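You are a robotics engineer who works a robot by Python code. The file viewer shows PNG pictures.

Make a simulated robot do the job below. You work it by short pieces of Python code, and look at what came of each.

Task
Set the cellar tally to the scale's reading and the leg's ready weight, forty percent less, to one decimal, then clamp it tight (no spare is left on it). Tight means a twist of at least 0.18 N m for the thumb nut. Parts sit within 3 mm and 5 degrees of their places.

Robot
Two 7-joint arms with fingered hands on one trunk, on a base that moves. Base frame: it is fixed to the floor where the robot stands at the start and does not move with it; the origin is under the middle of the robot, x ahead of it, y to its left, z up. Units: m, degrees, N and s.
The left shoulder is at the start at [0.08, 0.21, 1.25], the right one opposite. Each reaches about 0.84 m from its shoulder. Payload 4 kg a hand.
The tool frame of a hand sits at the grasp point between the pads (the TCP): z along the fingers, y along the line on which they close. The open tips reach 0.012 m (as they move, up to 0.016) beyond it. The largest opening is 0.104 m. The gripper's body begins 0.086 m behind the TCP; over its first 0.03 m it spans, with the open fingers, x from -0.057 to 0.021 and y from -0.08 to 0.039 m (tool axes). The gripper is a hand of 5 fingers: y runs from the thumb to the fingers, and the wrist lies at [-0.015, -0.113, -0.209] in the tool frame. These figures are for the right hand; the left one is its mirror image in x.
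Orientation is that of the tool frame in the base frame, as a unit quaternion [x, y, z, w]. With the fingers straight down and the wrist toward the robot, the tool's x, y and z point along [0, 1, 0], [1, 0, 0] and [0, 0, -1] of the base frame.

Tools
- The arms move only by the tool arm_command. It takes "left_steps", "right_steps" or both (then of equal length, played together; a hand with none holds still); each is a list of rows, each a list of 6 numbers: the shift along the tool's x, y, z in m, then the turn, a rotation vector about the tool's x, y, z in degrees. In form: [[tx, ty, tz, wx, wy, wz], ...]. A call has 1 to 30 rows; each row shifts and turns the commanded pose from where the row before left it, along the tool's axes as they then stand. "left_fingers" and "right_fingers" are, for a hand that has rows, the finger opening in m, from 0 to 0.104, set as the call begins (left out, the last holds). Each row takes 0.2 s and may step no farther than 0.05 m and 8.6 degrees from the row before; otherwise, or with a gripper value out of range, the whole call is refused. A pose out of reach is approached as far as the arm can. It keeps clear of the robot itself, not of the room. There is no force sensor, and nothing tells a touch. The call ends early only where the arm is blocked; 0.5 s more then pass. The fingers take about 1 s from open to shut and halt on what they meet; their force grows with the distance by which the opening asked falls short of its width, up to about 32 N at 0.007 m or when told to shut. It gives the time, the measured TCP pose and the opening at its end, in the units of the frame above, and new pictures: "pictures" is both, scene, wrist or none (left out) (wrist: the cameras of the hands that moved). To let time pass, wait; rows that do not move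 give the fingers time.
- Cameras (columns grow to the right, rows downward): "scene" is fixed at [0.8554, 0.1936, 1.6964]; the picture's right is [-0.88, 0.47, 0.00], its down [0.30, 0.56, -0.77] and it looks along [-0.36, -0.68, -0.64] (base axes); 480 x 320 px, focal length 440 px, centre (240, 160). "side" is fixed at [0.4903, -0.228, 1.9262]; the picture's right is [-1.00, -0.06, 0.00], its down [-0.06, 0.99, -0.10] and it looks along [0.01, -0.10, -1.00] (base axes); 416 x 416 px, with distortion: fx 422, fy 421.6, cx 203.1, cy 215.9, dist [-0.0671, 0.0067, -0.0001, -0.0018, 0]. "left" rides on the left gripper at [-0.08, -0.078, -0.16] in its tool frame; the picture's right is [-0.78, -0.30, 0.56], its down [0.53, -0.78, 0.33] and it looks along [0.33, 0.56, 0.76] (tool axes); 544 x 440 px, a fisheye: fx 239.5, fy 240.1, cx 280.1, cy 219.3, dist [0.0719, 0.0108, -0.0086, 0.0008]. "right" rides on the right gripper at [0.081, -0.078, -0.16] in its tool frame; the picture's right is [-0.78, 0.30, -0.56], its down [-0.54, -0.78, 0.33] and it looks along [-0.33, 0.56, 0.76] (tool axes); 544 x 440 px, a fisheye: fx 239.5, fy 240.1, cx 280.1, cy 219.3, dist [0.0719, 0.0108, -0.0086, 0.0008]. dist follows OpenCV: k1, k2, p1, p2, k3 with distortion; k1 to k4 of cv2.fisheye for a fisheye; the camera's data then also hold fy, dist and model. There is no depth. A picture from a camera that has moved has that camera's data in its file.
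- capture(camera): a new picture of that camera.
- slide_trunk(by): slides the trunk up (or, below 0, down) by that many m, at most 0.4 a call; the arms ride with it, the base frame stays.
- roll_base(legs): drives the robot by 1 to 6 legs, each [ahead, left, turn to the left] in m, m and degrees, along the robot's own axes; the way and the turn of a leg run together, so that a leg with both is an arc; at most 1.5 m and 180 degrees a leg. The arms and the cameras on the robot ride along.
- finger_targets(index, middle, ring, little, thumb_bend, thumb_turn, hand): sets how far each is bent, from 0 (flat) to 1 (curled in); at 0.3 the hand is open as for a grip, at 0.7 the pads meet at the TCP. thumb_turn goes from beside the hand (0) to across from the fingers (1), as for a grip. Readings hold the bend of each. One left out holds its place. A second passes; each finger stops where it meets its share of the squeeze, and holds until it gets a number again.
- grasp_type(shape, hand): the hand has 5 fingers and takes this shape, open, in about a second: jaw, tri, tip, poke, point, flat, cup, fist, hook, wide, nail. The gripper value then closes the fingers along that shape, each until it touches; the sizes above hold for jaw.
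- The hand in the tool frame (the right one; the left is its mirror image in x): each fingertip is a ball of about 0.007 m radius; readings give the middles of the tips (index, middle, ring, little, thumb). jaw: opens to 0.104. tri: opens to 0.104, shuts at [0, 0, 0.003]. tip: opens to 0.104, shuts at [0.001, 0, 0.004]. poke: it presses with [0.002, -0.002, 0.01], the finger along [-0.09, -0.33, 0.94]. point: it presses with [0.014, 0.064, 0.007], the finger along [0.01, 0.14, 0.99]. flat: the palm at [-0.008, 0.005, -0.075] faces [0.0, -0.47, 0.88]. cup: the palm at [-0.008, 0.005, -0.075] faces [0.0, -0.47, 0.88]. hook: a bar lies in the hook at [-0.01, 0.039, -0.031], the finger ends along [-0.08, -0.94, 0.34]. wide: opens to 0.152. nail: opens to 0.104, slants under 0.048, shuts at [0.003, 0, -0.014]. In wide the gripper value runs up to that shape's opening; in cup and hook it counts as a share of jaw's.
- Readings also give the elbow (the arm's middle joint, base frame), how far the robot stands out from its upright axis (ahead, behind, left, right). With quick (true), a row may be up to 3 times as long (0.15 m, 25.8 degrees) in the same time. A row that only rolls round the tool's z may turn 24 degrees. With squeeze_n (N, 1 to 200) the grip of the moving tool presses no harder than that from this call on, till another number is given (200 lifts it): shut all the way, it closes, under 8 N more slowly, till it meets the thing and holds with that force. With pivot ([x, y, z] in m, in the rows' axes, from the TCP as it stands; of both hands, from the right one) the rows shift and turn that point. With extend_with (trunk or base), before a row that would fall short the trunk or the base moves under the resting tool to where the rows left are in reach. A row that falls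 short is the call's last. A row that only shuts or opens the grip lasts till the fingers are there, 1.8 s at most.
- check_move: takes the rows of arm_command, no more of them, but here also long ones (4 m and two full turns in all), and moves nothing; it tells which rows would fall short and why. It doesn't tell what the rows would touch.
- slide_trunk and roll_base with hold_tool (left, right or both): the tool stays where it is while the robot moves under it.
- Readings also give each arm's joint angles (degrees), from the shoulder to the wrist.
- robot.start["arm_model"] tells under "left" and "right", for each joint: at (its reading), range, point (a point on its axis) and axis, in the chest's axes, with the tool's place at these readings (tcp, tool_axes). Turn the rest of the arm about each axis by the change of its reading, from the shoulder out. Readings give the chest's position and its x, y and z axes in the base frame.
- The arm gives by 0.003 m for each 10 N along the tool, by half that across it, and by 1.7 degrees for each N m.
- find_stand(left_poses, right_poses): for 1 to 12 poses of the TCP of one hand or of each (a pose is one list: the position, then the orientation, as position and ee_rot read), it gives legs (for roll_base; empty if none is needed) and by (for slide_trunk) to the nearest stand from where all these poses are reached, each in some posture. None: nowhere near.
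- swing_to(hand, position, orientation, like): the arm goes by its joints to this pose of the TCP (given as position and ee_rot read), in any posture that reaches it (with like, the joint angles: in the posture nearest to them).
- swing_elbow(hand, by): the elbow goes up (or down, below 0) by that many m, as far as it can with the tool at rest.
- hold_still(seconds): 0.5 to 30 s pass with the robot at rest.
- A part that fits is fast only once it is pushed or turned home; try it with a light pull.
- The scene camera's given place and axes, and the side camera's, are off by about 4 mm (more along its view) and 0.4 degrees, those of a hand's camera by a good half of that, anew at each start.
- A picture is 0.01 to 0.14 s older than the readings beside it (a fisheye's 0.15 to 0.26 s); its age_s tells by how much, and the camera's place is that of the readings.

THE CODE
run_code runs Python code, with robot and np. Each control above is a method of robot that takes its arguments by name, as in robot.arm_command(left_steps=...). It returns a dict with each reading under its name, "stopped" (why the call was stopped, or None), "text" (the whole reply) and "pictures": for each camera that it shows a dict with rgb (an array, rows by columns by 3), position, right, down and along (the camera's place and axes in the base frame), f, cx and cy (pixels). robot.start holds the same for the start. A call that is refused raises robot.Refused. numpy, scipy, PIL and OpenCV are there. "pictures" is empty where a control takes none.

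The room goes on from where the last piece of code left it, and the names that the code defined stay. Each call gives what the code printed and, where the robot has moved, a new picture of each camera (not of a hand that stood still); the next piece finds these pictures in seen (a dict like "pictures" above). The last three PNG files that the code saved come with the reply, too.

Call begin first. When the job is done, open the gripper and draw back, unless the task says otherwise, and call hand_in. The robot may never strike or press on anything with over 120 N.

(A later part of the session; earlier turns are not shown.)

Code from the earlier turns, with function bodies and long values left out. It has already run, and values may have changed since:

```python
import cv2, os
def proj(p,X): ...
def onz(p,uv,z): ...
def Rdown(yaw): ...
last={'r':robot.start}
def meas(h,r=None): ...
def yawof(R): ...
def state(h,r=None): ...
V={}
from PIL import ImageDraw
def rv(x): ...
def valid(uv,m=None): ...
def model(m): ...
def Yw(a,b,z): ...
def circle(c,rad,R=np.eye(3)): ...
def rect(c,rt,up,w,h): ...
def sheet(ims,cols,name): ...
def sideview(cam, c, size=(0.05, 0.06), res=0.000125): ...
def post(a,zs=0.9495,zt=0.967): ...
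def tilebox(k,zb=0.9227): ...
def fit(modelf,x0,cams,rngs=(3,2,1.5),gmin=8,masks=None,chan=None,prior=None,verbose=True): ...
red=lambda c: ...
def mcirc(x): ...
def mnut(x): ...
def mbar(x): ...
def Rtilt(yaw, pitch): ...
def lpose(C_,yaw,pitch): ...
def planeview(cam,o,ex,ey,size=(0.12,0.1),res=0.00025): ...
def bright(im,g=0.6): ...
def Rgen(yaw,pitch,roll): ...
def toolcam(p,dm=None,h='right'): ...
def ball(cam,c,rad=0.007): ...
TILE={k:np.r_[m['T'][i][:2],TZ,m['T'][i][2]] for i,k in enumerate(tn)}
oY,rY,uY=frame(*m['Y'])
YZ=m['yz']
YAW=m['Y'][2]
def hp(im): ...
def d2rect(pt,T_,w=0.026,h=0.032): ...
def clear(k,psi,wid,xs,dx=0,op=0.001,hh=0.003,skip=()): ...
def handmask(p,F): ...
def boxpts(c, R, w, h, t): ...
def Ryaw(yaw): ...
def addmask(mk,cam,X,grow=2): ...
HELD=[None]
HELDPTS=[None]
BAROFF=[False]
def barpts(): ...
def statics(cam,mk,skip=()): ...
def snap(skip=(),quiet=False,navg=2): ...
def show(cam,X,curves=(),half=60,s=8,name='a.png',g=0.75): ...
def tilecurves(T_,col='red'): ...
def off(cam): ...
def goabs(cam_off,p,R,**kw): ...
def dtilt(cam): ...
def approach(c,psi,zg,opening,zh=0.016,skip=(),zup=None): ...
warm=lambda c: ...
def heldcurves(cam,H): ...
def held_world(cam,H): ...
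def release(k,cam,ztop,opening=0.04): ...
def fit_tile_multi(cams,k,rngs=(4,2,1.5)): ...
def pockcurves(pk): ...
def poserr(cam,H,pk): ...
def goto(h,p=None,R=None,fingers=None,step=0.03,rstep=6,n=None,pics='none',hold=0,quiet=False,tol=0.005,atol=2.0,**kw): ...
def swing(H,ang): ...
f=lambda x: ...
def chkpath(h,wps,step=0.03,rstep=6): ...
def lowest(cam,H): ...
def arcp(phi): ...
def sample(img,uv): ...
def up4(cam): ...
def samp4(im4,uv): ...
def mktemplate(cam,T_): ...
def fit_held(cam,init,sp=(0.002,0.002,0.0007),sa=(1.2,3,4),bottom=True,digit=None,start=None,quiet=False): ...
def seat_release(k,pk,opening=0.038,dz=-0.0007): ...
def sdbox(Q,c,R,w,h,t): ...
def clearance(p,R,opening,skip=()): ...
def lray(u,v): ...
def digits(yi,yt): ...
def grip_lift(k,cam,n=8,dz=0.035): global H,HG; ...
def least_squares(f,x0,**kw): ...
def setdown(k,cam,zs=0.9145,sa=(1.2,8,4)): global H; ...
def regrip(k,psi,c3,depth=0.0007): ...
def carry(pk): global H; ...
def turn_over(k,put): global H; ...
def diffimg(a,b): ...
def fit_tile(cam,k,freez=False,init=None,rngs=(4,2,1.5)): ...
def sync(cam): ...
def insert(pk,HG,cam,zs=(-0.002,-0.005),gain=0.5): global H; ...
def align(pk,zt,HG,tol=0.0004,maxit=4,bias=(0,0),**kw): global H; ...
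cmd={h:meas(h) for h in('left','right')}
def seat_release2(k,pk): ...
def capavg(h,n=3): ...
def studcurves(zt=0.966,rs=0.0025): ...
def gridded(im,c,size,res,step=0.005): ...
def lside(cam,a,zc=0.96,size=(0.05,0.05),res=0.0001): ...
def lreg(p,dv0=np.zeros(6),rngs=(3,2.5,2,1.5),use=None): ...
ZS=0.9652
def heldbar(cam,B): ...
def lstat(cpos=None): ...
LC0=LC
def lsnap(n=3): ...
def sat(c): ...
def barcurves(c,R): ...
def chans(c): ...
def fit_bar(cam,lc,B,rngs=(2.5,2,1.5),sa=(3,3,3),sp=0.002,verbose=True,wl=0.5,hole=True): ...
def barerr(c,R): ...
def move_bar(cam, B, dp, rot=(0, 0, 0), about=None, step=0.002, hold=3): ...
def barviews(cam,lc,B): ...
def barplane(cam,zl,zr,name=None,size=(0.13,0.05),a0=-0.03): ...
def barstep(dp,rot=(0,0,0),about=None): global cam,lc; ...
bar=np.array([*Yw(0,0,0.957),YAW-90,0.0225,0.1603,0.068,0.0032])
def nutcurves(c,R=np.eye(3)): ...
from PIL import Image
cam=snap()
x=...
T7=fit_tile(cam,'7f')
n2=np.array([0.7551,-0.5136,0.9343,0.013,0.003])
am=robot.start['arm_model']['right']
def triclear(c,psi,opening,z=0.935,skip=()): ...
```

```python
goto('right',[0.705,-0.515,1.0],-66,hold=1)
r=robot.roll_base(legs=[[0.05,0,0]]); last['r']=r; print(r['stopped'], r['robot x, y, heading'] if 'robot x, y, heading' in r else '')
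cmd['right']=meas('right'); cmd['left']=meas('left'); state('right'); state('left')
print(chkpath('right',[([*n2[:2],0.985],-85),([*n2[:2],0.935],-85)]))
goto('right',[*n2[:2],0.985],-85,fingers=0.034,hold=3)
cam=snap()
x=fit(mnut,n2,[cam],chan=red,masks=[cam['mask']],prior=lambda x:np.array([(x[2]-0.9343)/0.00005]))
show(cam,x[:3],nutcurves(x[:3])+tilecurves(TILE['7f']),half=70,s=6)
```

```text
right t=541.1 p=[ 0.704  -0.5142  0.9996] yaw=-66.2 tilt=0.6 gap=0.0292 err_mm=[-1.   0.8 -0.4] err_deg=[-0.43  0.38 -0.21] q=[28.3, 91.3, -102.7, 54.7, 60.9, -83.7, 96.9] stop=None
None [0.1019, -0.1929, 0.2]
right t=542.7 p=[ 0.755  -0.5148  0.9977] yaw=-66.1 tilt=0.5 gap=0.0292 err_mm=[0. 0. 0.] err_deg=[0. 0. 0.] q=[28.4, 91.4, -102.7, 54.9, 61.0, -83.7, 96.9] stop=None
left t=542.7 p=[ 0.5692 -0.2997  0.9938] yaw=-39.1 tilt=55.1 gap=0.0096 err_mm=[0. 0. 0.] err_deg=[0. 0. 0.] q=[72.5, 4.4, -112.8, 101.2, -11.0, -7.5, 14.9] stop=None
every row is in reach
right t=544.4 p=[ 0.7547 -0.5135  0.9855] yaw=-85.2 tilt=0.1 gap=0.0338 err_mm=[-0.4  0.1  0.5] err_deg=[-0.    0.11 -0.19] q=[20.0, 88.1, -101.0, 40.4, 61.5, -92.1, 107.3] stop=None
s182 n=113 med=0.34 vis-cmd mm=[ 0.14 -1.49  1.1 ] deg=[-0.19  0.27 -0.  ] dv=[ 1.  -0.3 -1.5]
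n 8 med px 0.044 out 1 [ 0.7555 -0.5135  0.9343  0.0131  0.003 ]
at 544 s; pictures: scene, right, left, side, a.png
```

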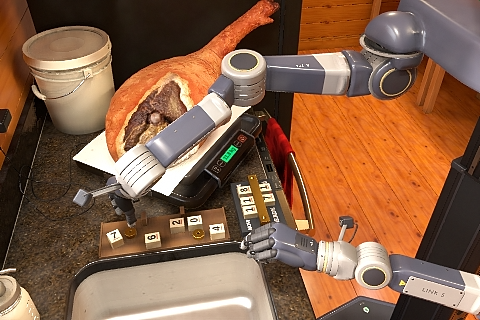

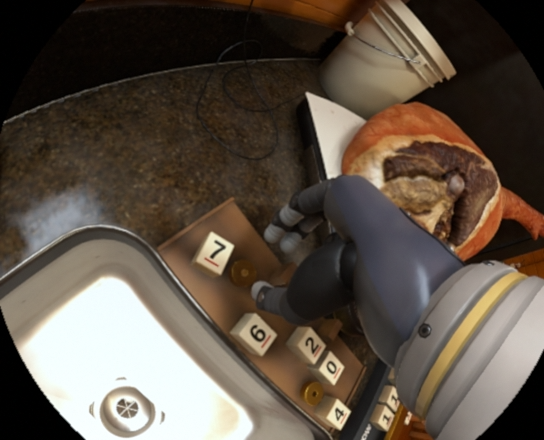

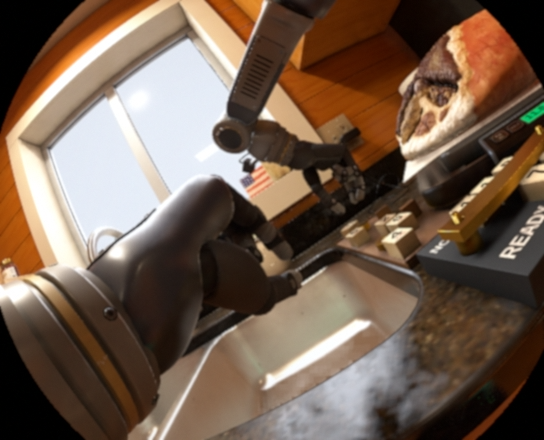

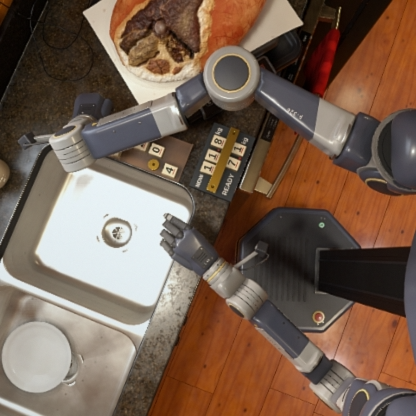

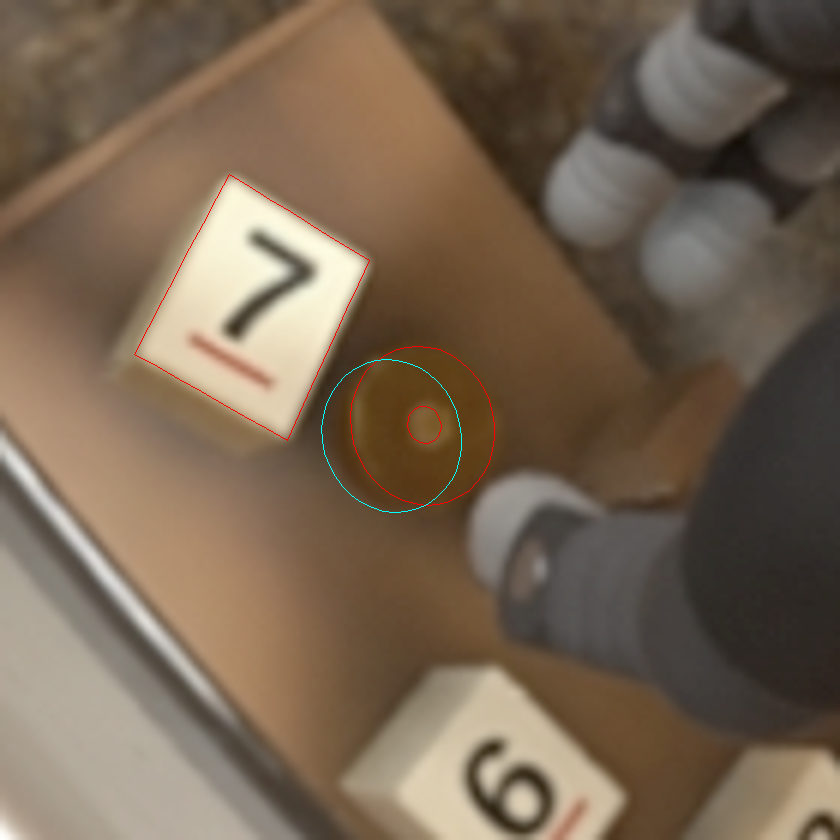

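```python
psi=-85; c=np.array([0.7553,-0.5135])-Rdown(psi)[:2,1]*0.0012+Rdown(psi)[:2,0]*0.0003
O=off(cam)
goabs(O,[*c,0.953],psi,step=0.008,hold=3,quiet=True); cam=snap(); O=off(cam); t0=dtilt(cam)
show(cam,n2[:3],nutcurves(n2[:3])+tilecurves(TILE['7f']),half=70,s=5,name='b.png')
x=fit(mnut,n2,[cam],chan=red,masks=[cam['mask']],gmin=4,prior=lambda x:np.array([(x[2]-0.9343)/0.00005,(x[3]-0.013)/0.0002,(x[4]-0.003)/0.0002]))
```

```text
s183 n=91 med=0.31 vis-cmd mm=[ 0.41 -1.9   1.23] deg=[-0.51 -0.11  0.1 ] dv=[-0.3  0.2 -0.7]
n 22 med px 0.208 out 4 [ 0.7554 -0.5135  0.9343  0.0133  0.0029]
at 546 s; pictures: scene, right, side, b.png
```

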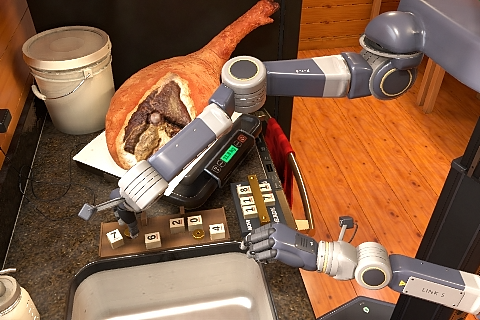

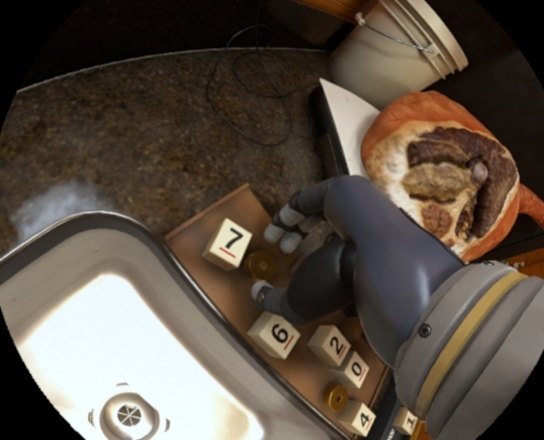

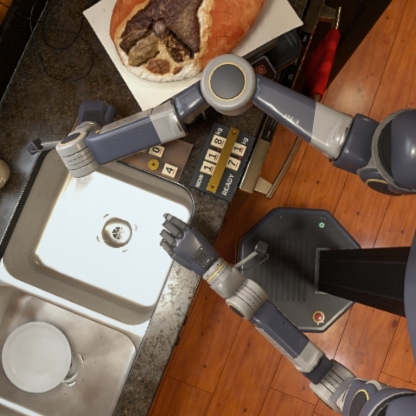

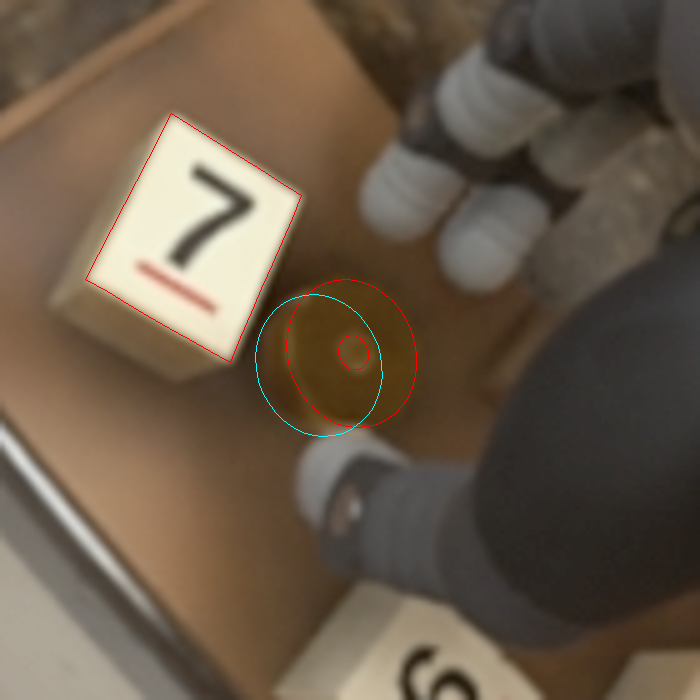

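```python
for z in (0.941,0.9345):
    goabs(O,[*c,z],psi,step=0.004,hold=3,quiet=True); cam=snap(); print(cam['tool'][0],np.round(dtilt(cam)-t0,2))
x=fit(mnut,n2,[cam],chan=red,masks=[cam['mask']],gmin=4,prior=lambda x:np.array([(x[2]-0.9343)/0.00005,(x[3]-0.013)/0.0002,(x[4]-0.003)/0.0002]))
pt,Rt=cam['tool']; print('nut in tool',Rt.T@(x[:3]-pt)); print(last['r']['right_fingertips'])
show(cam,n2[:3],nutcurves(x[:3])+tilecurves(TILE['7f']),half=70,s=6,name='b.png')
```

```text
s184 n=87 med=0.32 vis-cmd mm=[ 0.12 -1.68  1.46] deg=[-0.34 -0.22  0.18] dv=[ 0.1  0.6 -1.2]
[ 0.7552 -0.5121  0.9412] [ 0.17 -0.11  0.08]
s185 n=84 med=0.31 vis-cmd mm=[ 0.68 -1.85  1.12] deg=[-0.2  -0.23  0.17] dv=[ 0.6 -0.3 -1.3]
[ 0.7558 -0.5122  0.9344] [ 0.31 -0.12  0.07]
n 29 med px 0.176 out 5 [ 0.755  -0.5139  0.9343  0.0134  0.0019]
nut in tool [-0.001   0.0016  0.0001]
[[0.0077, 0.0245, 0.0042], [-0.0088, 0.0243, 0.0045], [-0.0251, -0.0069, -0.0559], [-0.0363, -0.0083, -0.0626], [-0.0002, -0.0247, 0.0031]]
at 549 s; pictures: scene, right, side, b.png
```

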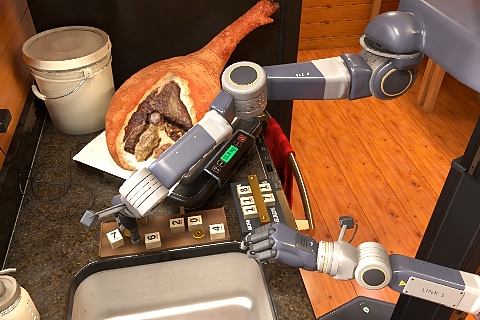

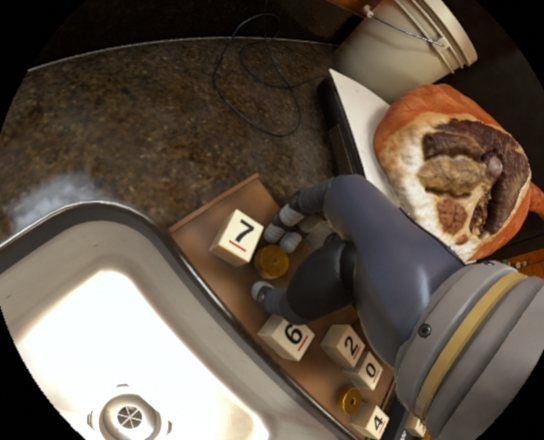

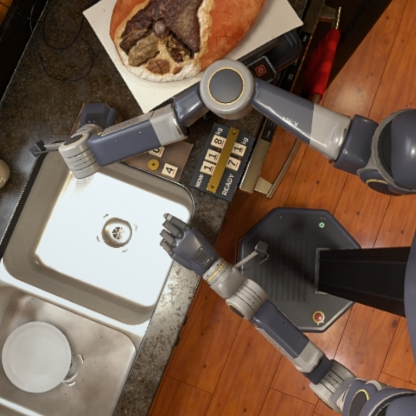

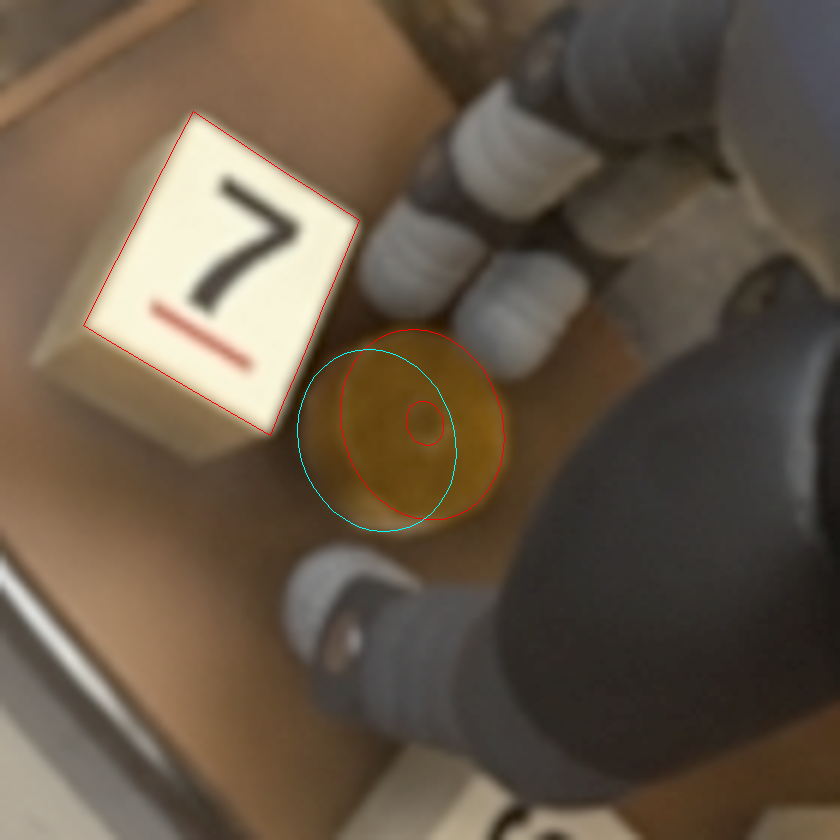

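```python
r=goto('right',fingers=0.0,squeeze_n=12,hold=6); print(r['right_fingertips'])
camG=snap()
goto('right',cmd['right'][0]+[0,0,0.02],step=0.005,hold=3); print(last['r']['right_fingertips'])
cam=snap()
tcn=toolcam(cam); tcg=toolcam(camG)
c0=np.array([-0.0005,0.001,0.0])
Rn=np.diag([1,-1,-1.])
a=show(tcg,c0,nutcurves(c0,Rn),half=40,s=8,name=None,g=0.6); b=show(tcn,c0,nutcurves(c0,Rn),half=40,s=8,name=None,g=0.6)
Image.fromarray(np.hstack([np.array(a),np.array(b)])).save('b.png')
```

```text
right t=550.8 p=[ 0.755  -0.5118  0.9351] yaw=-85.1 tilt=0.3 gap=0.0166 err_mm=[-0.1 -1.4  1.8] err_deg=[-0.27 -0.22  0.02] q=[18.0, 83.5, -104.9, 36.8, 62.4, -86.5, 109.4] stop=None
[[0.0084, 0.0153, 0.0044], [-0.0088, 0.0164, 0.0042], [-0.0247, -0.0063, -0.0635], [-0.0354, -0.0063, -0.0685], [0.0002, -0.018, 0.0023]]
s186 n=85 med=0.32 vis-cmd mm=[ 0.73 -1.9   1.17] deg=[-0.22 -0.2   0.15] dv=[ 0.7 -0.4 -1.4]
right t=552.3 p=[ 0.753  -0.51    0.9539] yaw=-85.1 tilt=0.3 gap=0.0166 err_mm=[-2.1  0.4  0.6] err_deg=[-0.27 -0.22  0.02] q=[18.9, 85.5, -103.8, 38.7, 62.6, -88.6, 108.9] stop=None
[[0.0084, 0.0153, 0.0044], [-0.0088, 0.0164, 0.0042], [-0.0248, -0.0045, -0.0646], [-0.0377, -0.0059, -0.0702], [0.0002, -0.018, 0.0023]]
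s187 n=96 med=0.32 vis-cmd mm=[ 0.46 -1.39  1.32] deg=[-0.3  -0.26  0.21] dv=[ 0.3  0.1 -0.5]
at 552 s; pictures: scene, right, side, b.png
```

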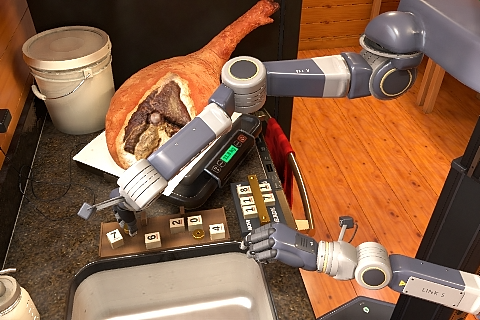

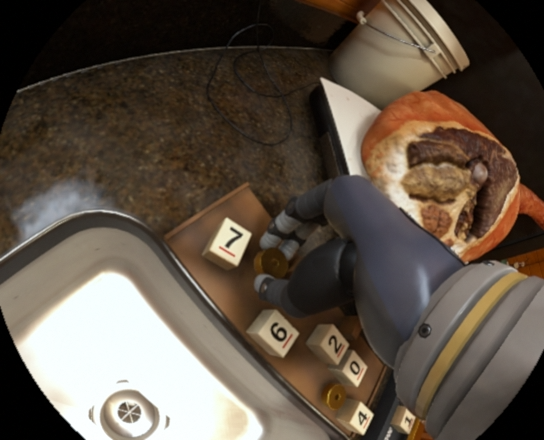

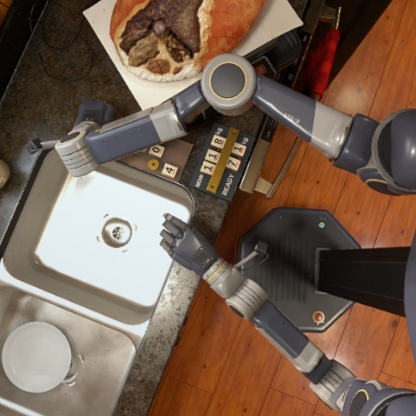

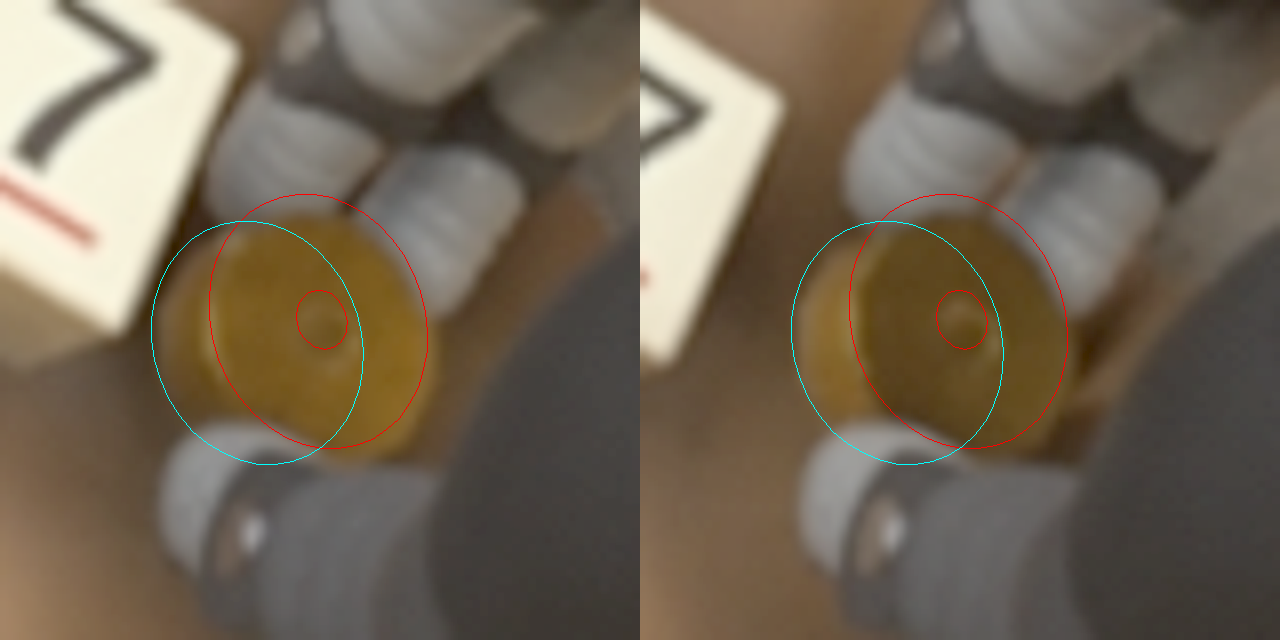

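```python
goto('right',[0.74,-0.50,1.0],-70,step=0.02,hold=0,quiet=True)
goto('right',[0.66,-0.44,1.02],-30,hold=1,quiet=True)
r=robot.roll_base(legs=[[-0.05,0,0]]); last['r']=r; print(r['stopped'], r['robot x, y, heading'])
cmd['right']=meas('right'); cmd['left']=meas('left'); state('right'); state('left')
SL=Yw(-0.068,0,ZS); SR=Yw(0.068,0,ZS); print(SL,SR)
print(LC0['dv'], LC0['position'])
for psi in (-18,30,70,100,120):
    print(psi, chkpath('right',[([*SL[:2],1.02],psi),([*SL[:2],0.97],psi)],rstep=8))
```

```text
None [0.0509, -0.1876, -0.0]
right t=557.6 p=[ 0.6085 -0.4394  1.021 ] yaw=-30.2 tilt=0.2 gap=0.0176 err_mm=[0. 0. 0.] err_deg=[0. 0. 0.] q=[45.9, 97.0, -100.4, 95.9, 57.9, -74.8, 87.9] stop=None
left t=557.6 p=[ 0.5163 -0.2995  0.9944] yaw=-39.0 tilt=55.2 gap=0.0096 err_mm=[0. 0. 0.] err_deg=[0. 0. 0.] q=[72.8, 4.4, -113.0, 101.1, -10.5, -7.4, 14.3] stop=None
[ 0.4781 -0.3871  0.9652] [ 0.4357 -0.5164  0.9652]
[ 0.0049 -0.0019 -0.0011  0.0076  0.0061 -0.0053] [ 0.3356 -0.253   1.0226]
-18 every row is in reach
30 every row is in reach
70 every row is in reach
100 every row is in reach
120 every row is in reach
at 558 s; pictures: scene, right, left, side
```

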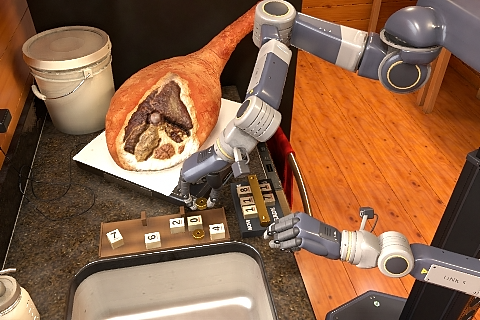

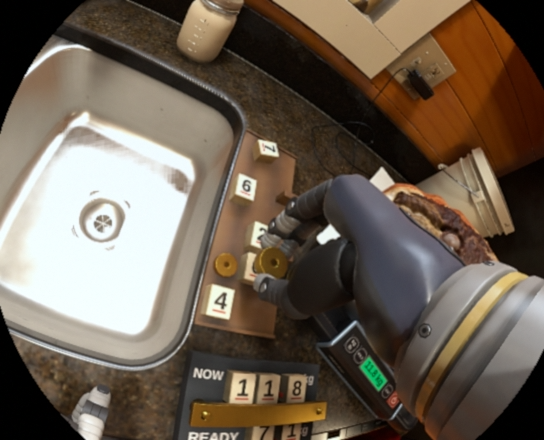

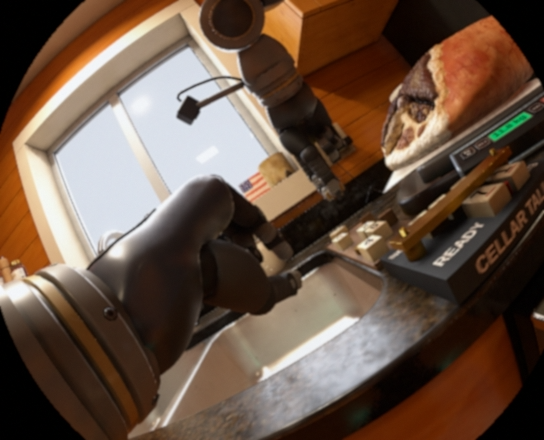

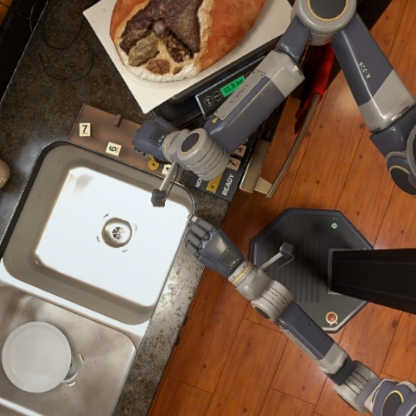

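```python
LCold=LC0
p=capavg('left',3)
def useL(X):
    a=(X[:,:2]-Yw(0,0,0)[:2])@rY[:2]; b=(X[:,:2]-Yw(0,0,0)[:2])@uY[:2]
    stud=(np.abs(np.abs(a)-0.068)<0.004)&(np.abs(b)<0.004)
    postR=(a>0.055)&(np.abs(b)<0.012)&(X[:,2]<0.952)
    postL=(a<-0.055)&(a>-0.08)&(np.abs(b)<0.012)&(X[:,2]<0.952)&(X[:,2]>0.945)
    now=(b>0.003)&(a>-0.05)&~stud&(X[:,2]<0.96)&(b<0.03)
    return ~(stud&(X[:,2]<0.9595))&~postR&~postL&~now
LC0=lreg(p,LCold['dv'],rngs=(5,3,2,1.5),use=useL); print(LC0['position'])
print(bar, BAROFF, HELD)
cur=studcurves(ZS)+sum([tilecurves(TILE[k]) for k in ('7','1a')],[])
show(LC0,Yw(-0.02,0,0.95),cur,half=80,s=6,name='b.png')
goto('right',[*SL[:2],1.01],-18,hold=0,quiet=True)
HELDPTS[0]=np.vstack([circle(np.array([-0.001,-0.0005,z]),0.0135) for z in(0,0.012)])
goto('right',[*SL[:2],0.988],-18,step=0.01,hold=3)
cam=snap(); lc=lsnap()
lside(lc,-0.068,0.972,(0.07,0.06)).save('a.png')
```

```text
left n 102 med 1.18 [ 4.3 -2.3 -1. ] [ 0.09  0.64 -0.17]
[ 0.3337 -0.2537  1.0227]
[   0.4569   -0.4518    0.957  -108.1516    0.0225    0.1603    0.068     0.0032] [False] [None]
right t=561.0 p=[ 0.479 -0.386  0.989] yaw=-17.8 tilt=0.0 gap=0.0171 err_mm=[0.9 1.1 1. ] err_deg=[0.   0.   0.18] q=[52.1, 93.5, -107.0, 124.8, 44.9, -78.0, 100.6] stop=None
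s188 n=111 med=0.65 vis-cmd mm=[0.3  0.98 1.32] deg=[ 0.14 -0.28  0.23] dv=[ 1.  -1.   0.7]
at 561 s; pictures: scene, right, side, b.png, a.png
```

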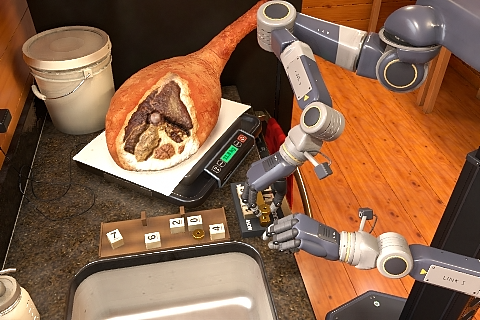

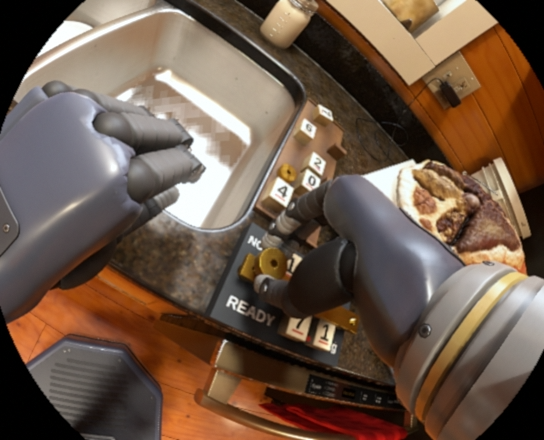

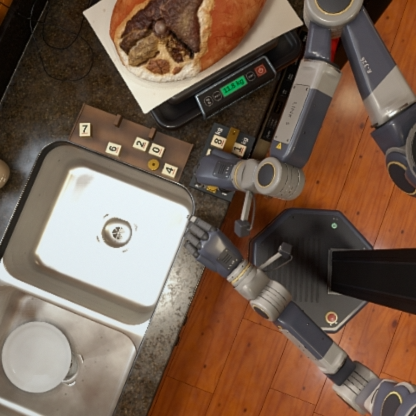

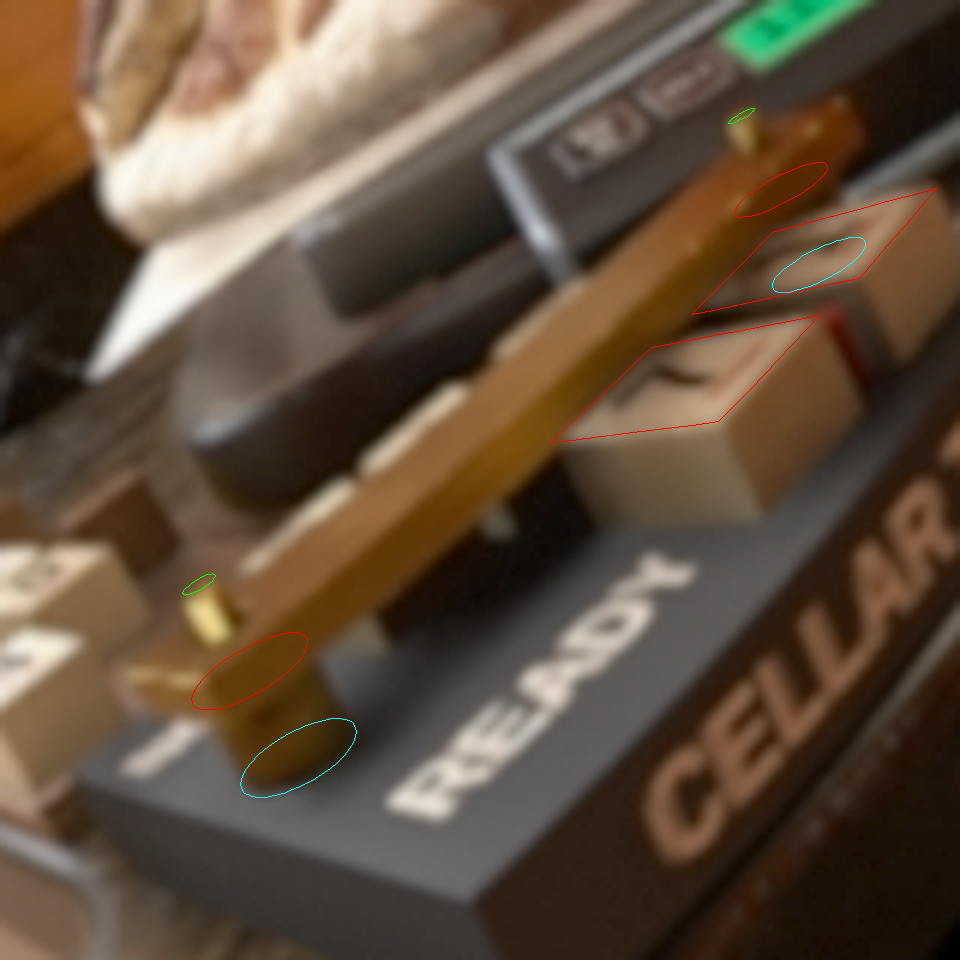

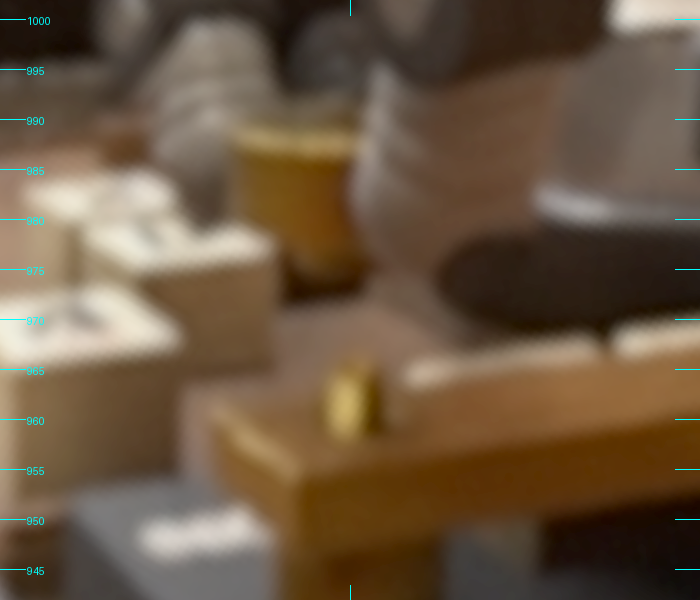

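```python
def overlay(cam,X=None,half=110,s=4,name='b.png',extra=()):
    mk=addmask(cam['mask'],toolcam(cam),HELDPTS[0],3) if HELDPTS[0] is not None else cam['mask']
    Xs,T,I,sg,wt,ok=statics(cam,mk)
    cur=[(np.array([x-t*0.001,x+t*0.001]),'lime') for x,t in zip(Xs[ok],T[ok])]
    cur+=[(circle(Yw(a,0,ZS),0.0025),'red') for a in(-0.068,0.068)]
    return show(cam,Yw(-0.02,0.02,0.95) if X is None else X,cur+list(extra),half,s,name)
overlay(cam,name='b.png')
goto('right',[*SL[:2],0.985],47,hold=3)
cam=snap(); lc=lsnap()
overlay(cam,name='c.png')
lside(lc,-0.068,0.972,(0.07,0.06)).save('a.png')
```

```text
right t=563.9 p=[ 0.4788 -0.3864  0.9849] yaw=46.9 tilt=0.3 gap=0.018 err_mm=[ 0.7  0.7 -0.1] err_deg=[-0.32  0.13 -0.07] q=[69.4, 97.8, -108.4, 113.5, 94.1, -33.4, -6.7] stop=None
s189 n=75 med=0.62 vis-cmd mm=[-1.73  1.18 -0.11] deg=[-0.15  0.29 -0.11] dv=[ 0.4  0.7 -0.9]
at 564 s; pictures: scene, right, side, b.png, c.png, a.png
```

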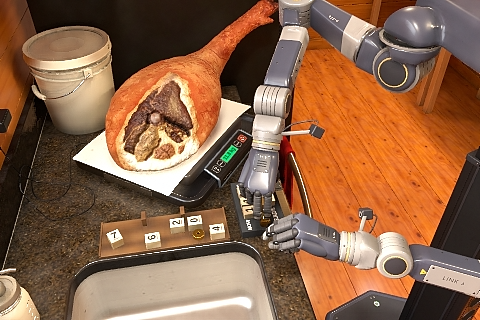

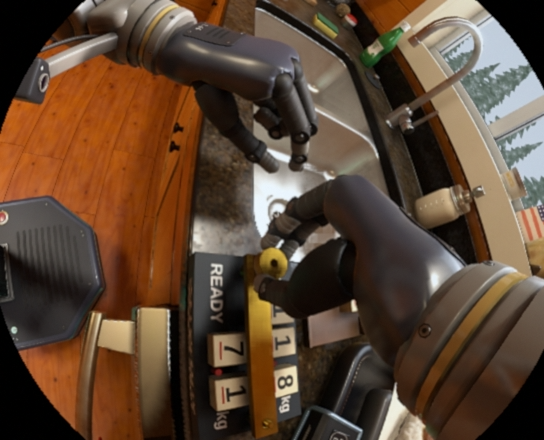

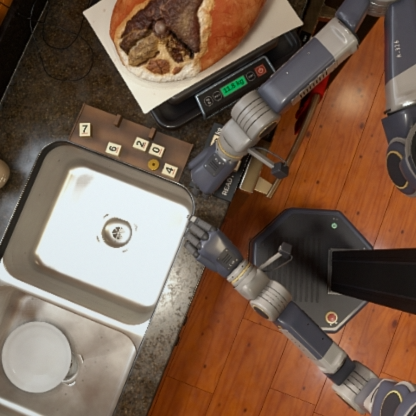

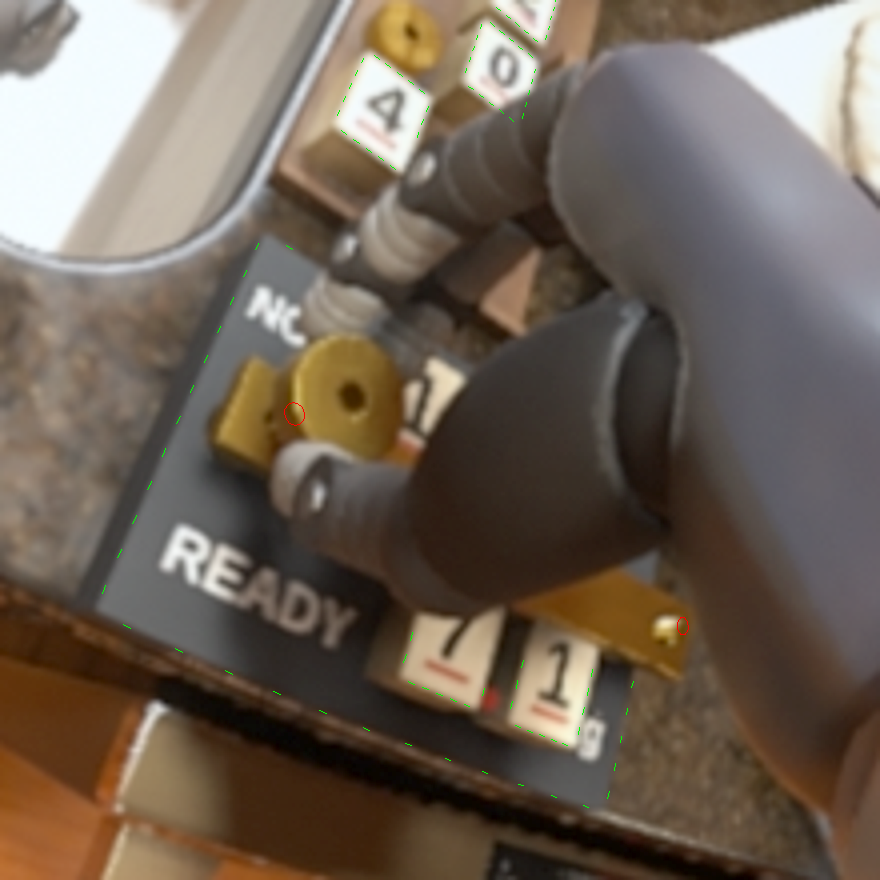

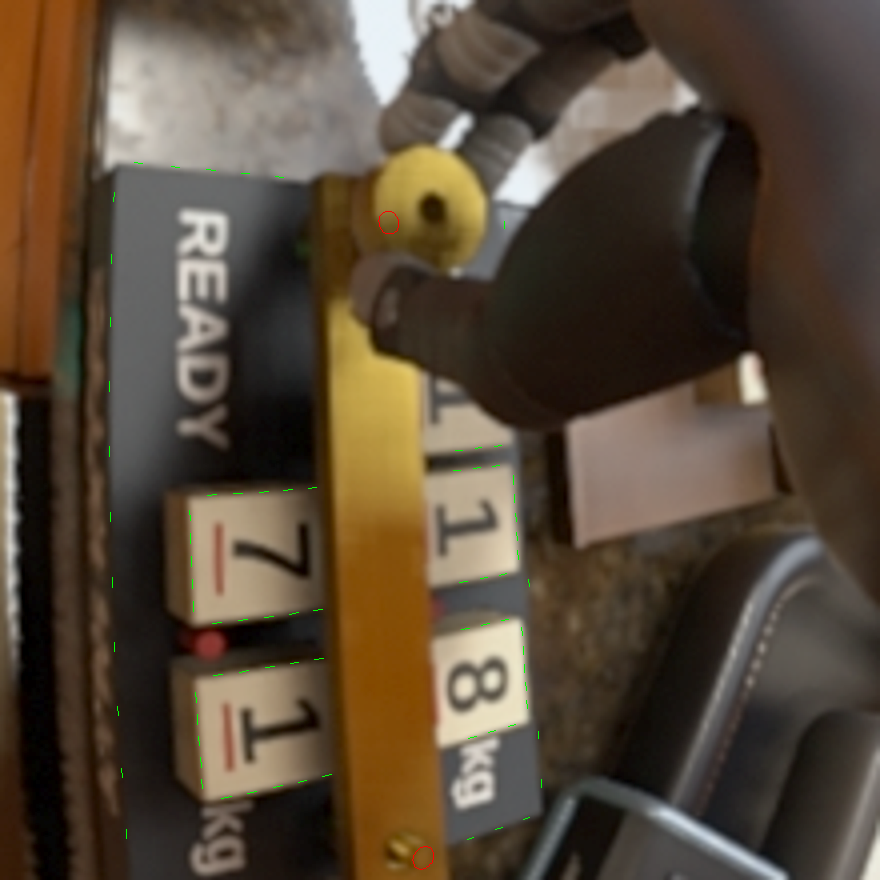

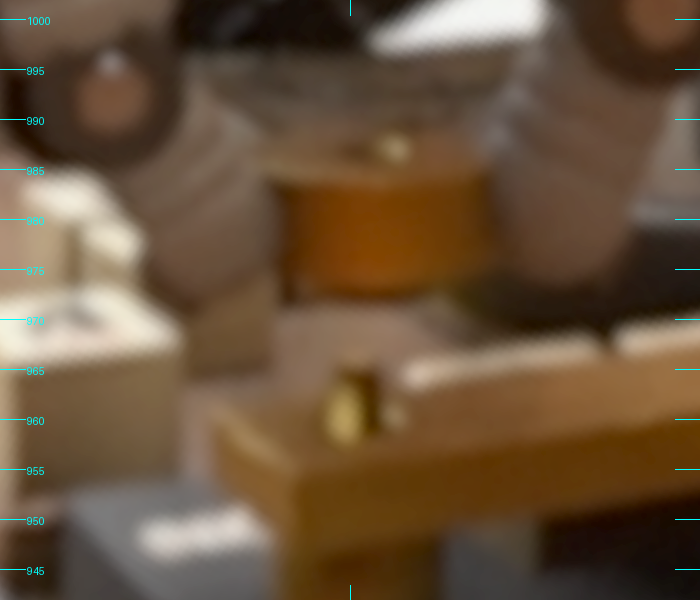

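```python
F0=np.diag([1,-1,-1.])
def nutR(x): return rv(np.radians([x[3],x[4],0]))@F0
def yel(cam): a=cam['rgb'].astype(np.float32); return (a[...,0]+a[...,1])/2-a[...,2]
def mheld(x,Rr=0.013):
    c=x[:3]; R=nutR(x); E=[];sg=[]
    for rad,n,s in((Rr,36,1),(x[5],12,-1)):
        for t in np.linspace(0,2*np.pi,n,endpoint=False):
            u=R@np.array([np.cos(t),np.sin(t),0]); tt=R@np.array([-np.sin(t),np.cos(t),0])
            E.append((c+rad*u,tt,-u)); sg.append(s)
    return E,sg
def thumbmask(cam):
    tc=toolcam(cam); f=cam['F'][4]; mk=np.zeros(cam['rgb'].shape[:2],np.uint8)
    ch=[f,f+[0,-0.015,-0.019],f+[0,-0.02,-0.057]]; rad=[0.0088,0.010,0.012]
    for j in range(2):
        q=np.vstack([proj(tc,ball(tc,ch[j],rad[j])),proj(tc,ball(tc,ch[j+1],rad[j+1]))]); cv2.fillConvexPoly(mk,cv2.convexHull(np.round(q).astype(np.int32)),1)
    return mk
def fit_nut(cam,x0,zs=0.003,ts=3,chan=yel,verbose=True):
    x0=np.array(x0,float)
    return fit(mheld,x0,[toolcam(cam)],(3,2,1.5),5,[thumbmask(cam)],chan,prior=lambda x:np.array([(x[2]-x0[2])/zs,(x[3]-x0[3])/ts,(x[4]-x0[4])/ts]),verbose=verbose)
ims=[]
for k in('s188','s189'):
    fit_nut(V[k],[-0.001,-0.001,0,0,0,0.003],zs=1e-5,ts=0.01)
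    fit_nut(V[k],[-0.001,-0.001,0,0,0,0.003],ts=0.01)
    x=fit_nut(V[k],[-0.001,-0.001,0,0,0,0.003])
    ims.append(np.array(show(toolcam(V[k]),x[:3],nutcurves(x[:3],nutR(x)),half=28,s=11,name=None)))
Image.fromarray(np.hstack(ims)).save('a.png')
```

```text
n 40 med px 0.151 out 8 [-0.0009 -0.0008 -0.     -0.     -0.0001  0.0023]
n 40 med px 0.221 out 6 [ 0.0003 -0.0022 -0.0025 -0.     -0.0001  0.0023]
n 40 med px 0.139 out 2 [-0.0002 -0.0016 -0.0013  0.5959 -4.0137  0.0023]
n 44 med px 0.118 out 2 [-0.0011 -0.0008 -0.     -0.     -0.0001  0.0026]
n 44 med px 0.189 out 4 [-0.001  -0.0008 -0.0001 -0.     -0.0001  0.0026]
n 44 med px 0.119 out 0 [-0.0019  0.0001  0.0017 -0.0532 -2.4309  0.0026]
at 564 s; pictures: a.png
```

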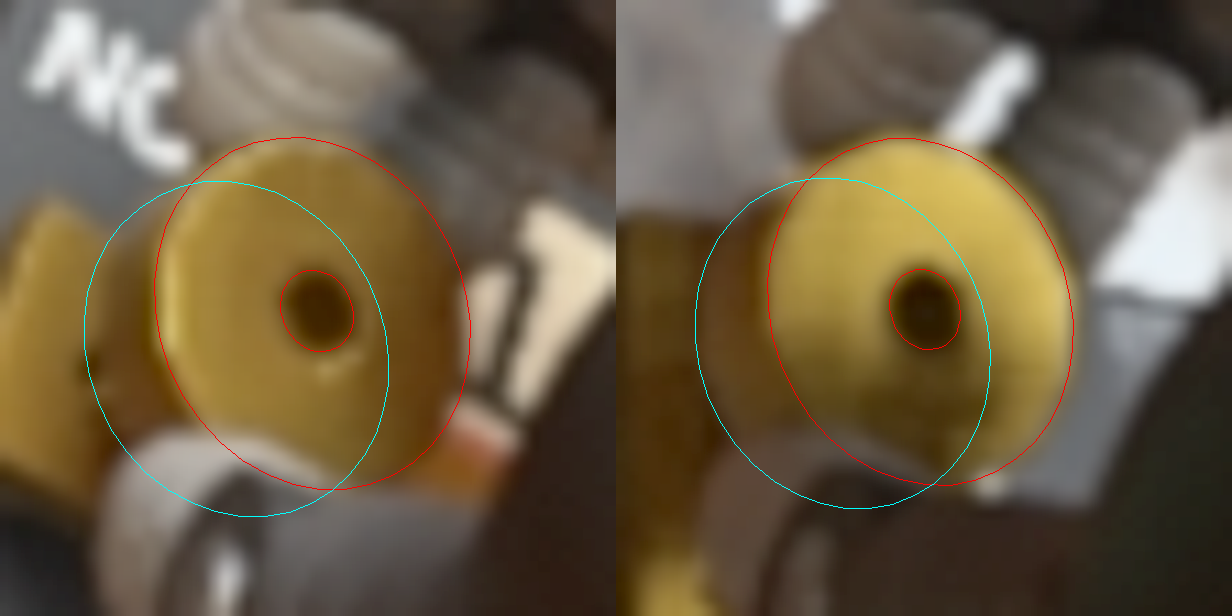

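```python
def goodviews(X,lo,hi,dmax=0.26):
    out=[]
    for i in range(lo,hi):
        k=f's{i}'
        if k not in V: continue
        c=V[k]; uv=proj(c,circle(X,0.011)); d=np.linalg.norm(c['position']-X)
        if d<dmax and valid(uv,c['mask']).all() and np.linalg.norm(uv.mean(0)-[280,219])<170: out.append((k,round(d,3),round(yawof(c['tool'][1]))))
    return out
gl=goodviews(Yw(-0.068,0,0.951),20,176); gr=goodviews(Yw(0.068,0,0.951),20,176)
print(gl); print(gr)
def pick(g,n): return [g[int(i)][0] for i in np.linspace(0,len(g)-1,n)]
def postsheet(keys,a,name,d=(0,0)):
    ims=[]
    for k in keys:
        cur=[(circle(Yw(a+d[0],d[1],0.951),0.009),'red'),(circle(Yw(a+d[0],d[1],ZS),0.0025),'lime'),(circle(Yw(a+d[0],d[1],YZ),0.009),'cyan')]
        im=show(V[k],Yw(a,0,0.952),cur,half=20,s=8,name=None); ImageDraw.Draw(im).text((3,3),k,fill='white'); ims.append(np.array(im))
    while len(ims)%4: ims.append(ims[0]*0)
    Image.fromarray(np.vstack([np.hstack(ims[i:i+4]) for i in range(0,len(ims),4)])).save(name)
postsheet(pick(gl,12),-0.068,'a.png'); postsheet(pick(gr,12),0.068,'b.png')
```

```text
[('s23', np.float64(0.16), 110), ('s24', np.float64(0.151), 110), ('s25', np.float64(0.149), 110), ('s26', np.float64(0.149), 110), ('s27', np.float64(0.149), 110), ('s28', np.float64(0.166), 110), ('s47', np.float64(0.184), -18), ('s48', np.float64(0.184), -18), ('s49', np.float64(0.178), -18), ('s50', np.float64(0.177), -18), ('s51', np.float64(0.176), -18), ('s52', np.float64(0.177), -18), ('s53', np.float64(0.175), -18), ('s54', np.float64(0.172), -18), ('s55', np.float64(0.171), -18), ('s56', np.float64(0.213), -18), ('s57', np.float64(0.21), -55), ('s62', np.float64(0.156), 122), ('s63', np.float64(0.144), 122), ('s64', np.float64(0.164), 122), ('s65', np.float64(0.237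), 30), ('s71', np.float64(0.194), -18), ('s72', np.float64(0.194), -18), ('s73', np.float64(0.186), -18), ('s74', np.float64(0.186), -18), ('s75', np.float64(0.175), -18), ('s76', np.float64(0.174), -19), ('s77', np.float64(0.175), -18), ('s78', np.float64(0.171), -18), ('s79', np.float64(0.169), -18), ('s80', np.float64(0.21), -18), ('s92', np.float64(0.216), 46), ('s93', np.float64(0.196), 46), ('s94', np.float64(0.189), 45), ('s95', np.float64(0.185), 45), ('s96', np.float64(0.235), 45), ('s97', np.float64(0.194), -18), ('s98', np.float64(0.194), -18), ('s100', np.float64(0.241), -18), ('s101', np.float64(0.204), -18), ('s110', np.float64(0.194), -18), ('s111', np.float64(0.194), -18), ('s112', np.float64(0.187), -19), ('s113', np.float64(0.187), -19), ('s114', np.float64(0.173), -19), ('s115', np.float64(0.172), -20), ('s116', np.float64(0.174), -18), ('s117', np.float64(0.168), -18), ('s118', np.float64(0.167), -18), ('s119', np.float64(0.209), -18), ('s126', np.float64(0.225), -18), ('s127', np.float64(0.212), -18), ('s128', np.float64(0.212), -18), ('s129', np.float64(0.208), -18), ('s130', np.float64(0.208), -18), ('s131', np.float64(0.193), -18), ('s132', np.float64(0.193), -18), ('s133', np.float64(0.191), -18), ('s134', np.float64(0.19), -18), ('s135', np.float64(0.229), -18), ('s136', np.float64(0.213), -55), ('s146', np.float64(0.208), 22), ('s147', np.float64(0.205), 22), ('s148', np.float64(0.251), 22), ('s149', np.float64(0.214), -18), ('s150', np.float64(0.214), -18), ('s151', np.float64(0.211), -18), ('s152', np.float64(0.211), -18), ('s153', np.float64(0.197), -18), ('s154', np.float64(0.197), -19), ('s155', np.float64(0.196), -19), ('s156', np.float64(0.196), -18), ('s157', np.float64(0.193), -18), ('s158', np.float64(0.192), -18), ('s159', np.float64(0.231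), -18), ('s166', np.float64(0.237), -18), ('s167', np.float64(0.209), -18), ('s168', np.float64(0.209), -18), ('s169', np.float64(0.197), -18), ('s170', np.float64(0.194), -19), ('s171', np.float64(0.191), -19), ('s172', np.float64(0.191), -19), ('s173', np.float64(0.187), -19), ('s174', np.float64(0.184), -19), ('s175', np.float64(0.222), -19)]
[('s50', np.float64(0.246), -18), ('s51', np.float64(0.246), -18), ('s52', np.float64(0.247), -18), ('s53', np.float64(0.245), -18), ('s54', np.float64(0.244), -18), ('s81', np.float64(0.228), -55), ('s99', np.float64(0.224), 132), ('s136', np.float64(0.249), -55), ('s159', np.float64(0.253), -18), ('s160', np.float64(0.233), -55)]
at 564 s; pictures: a.png, b.png
```

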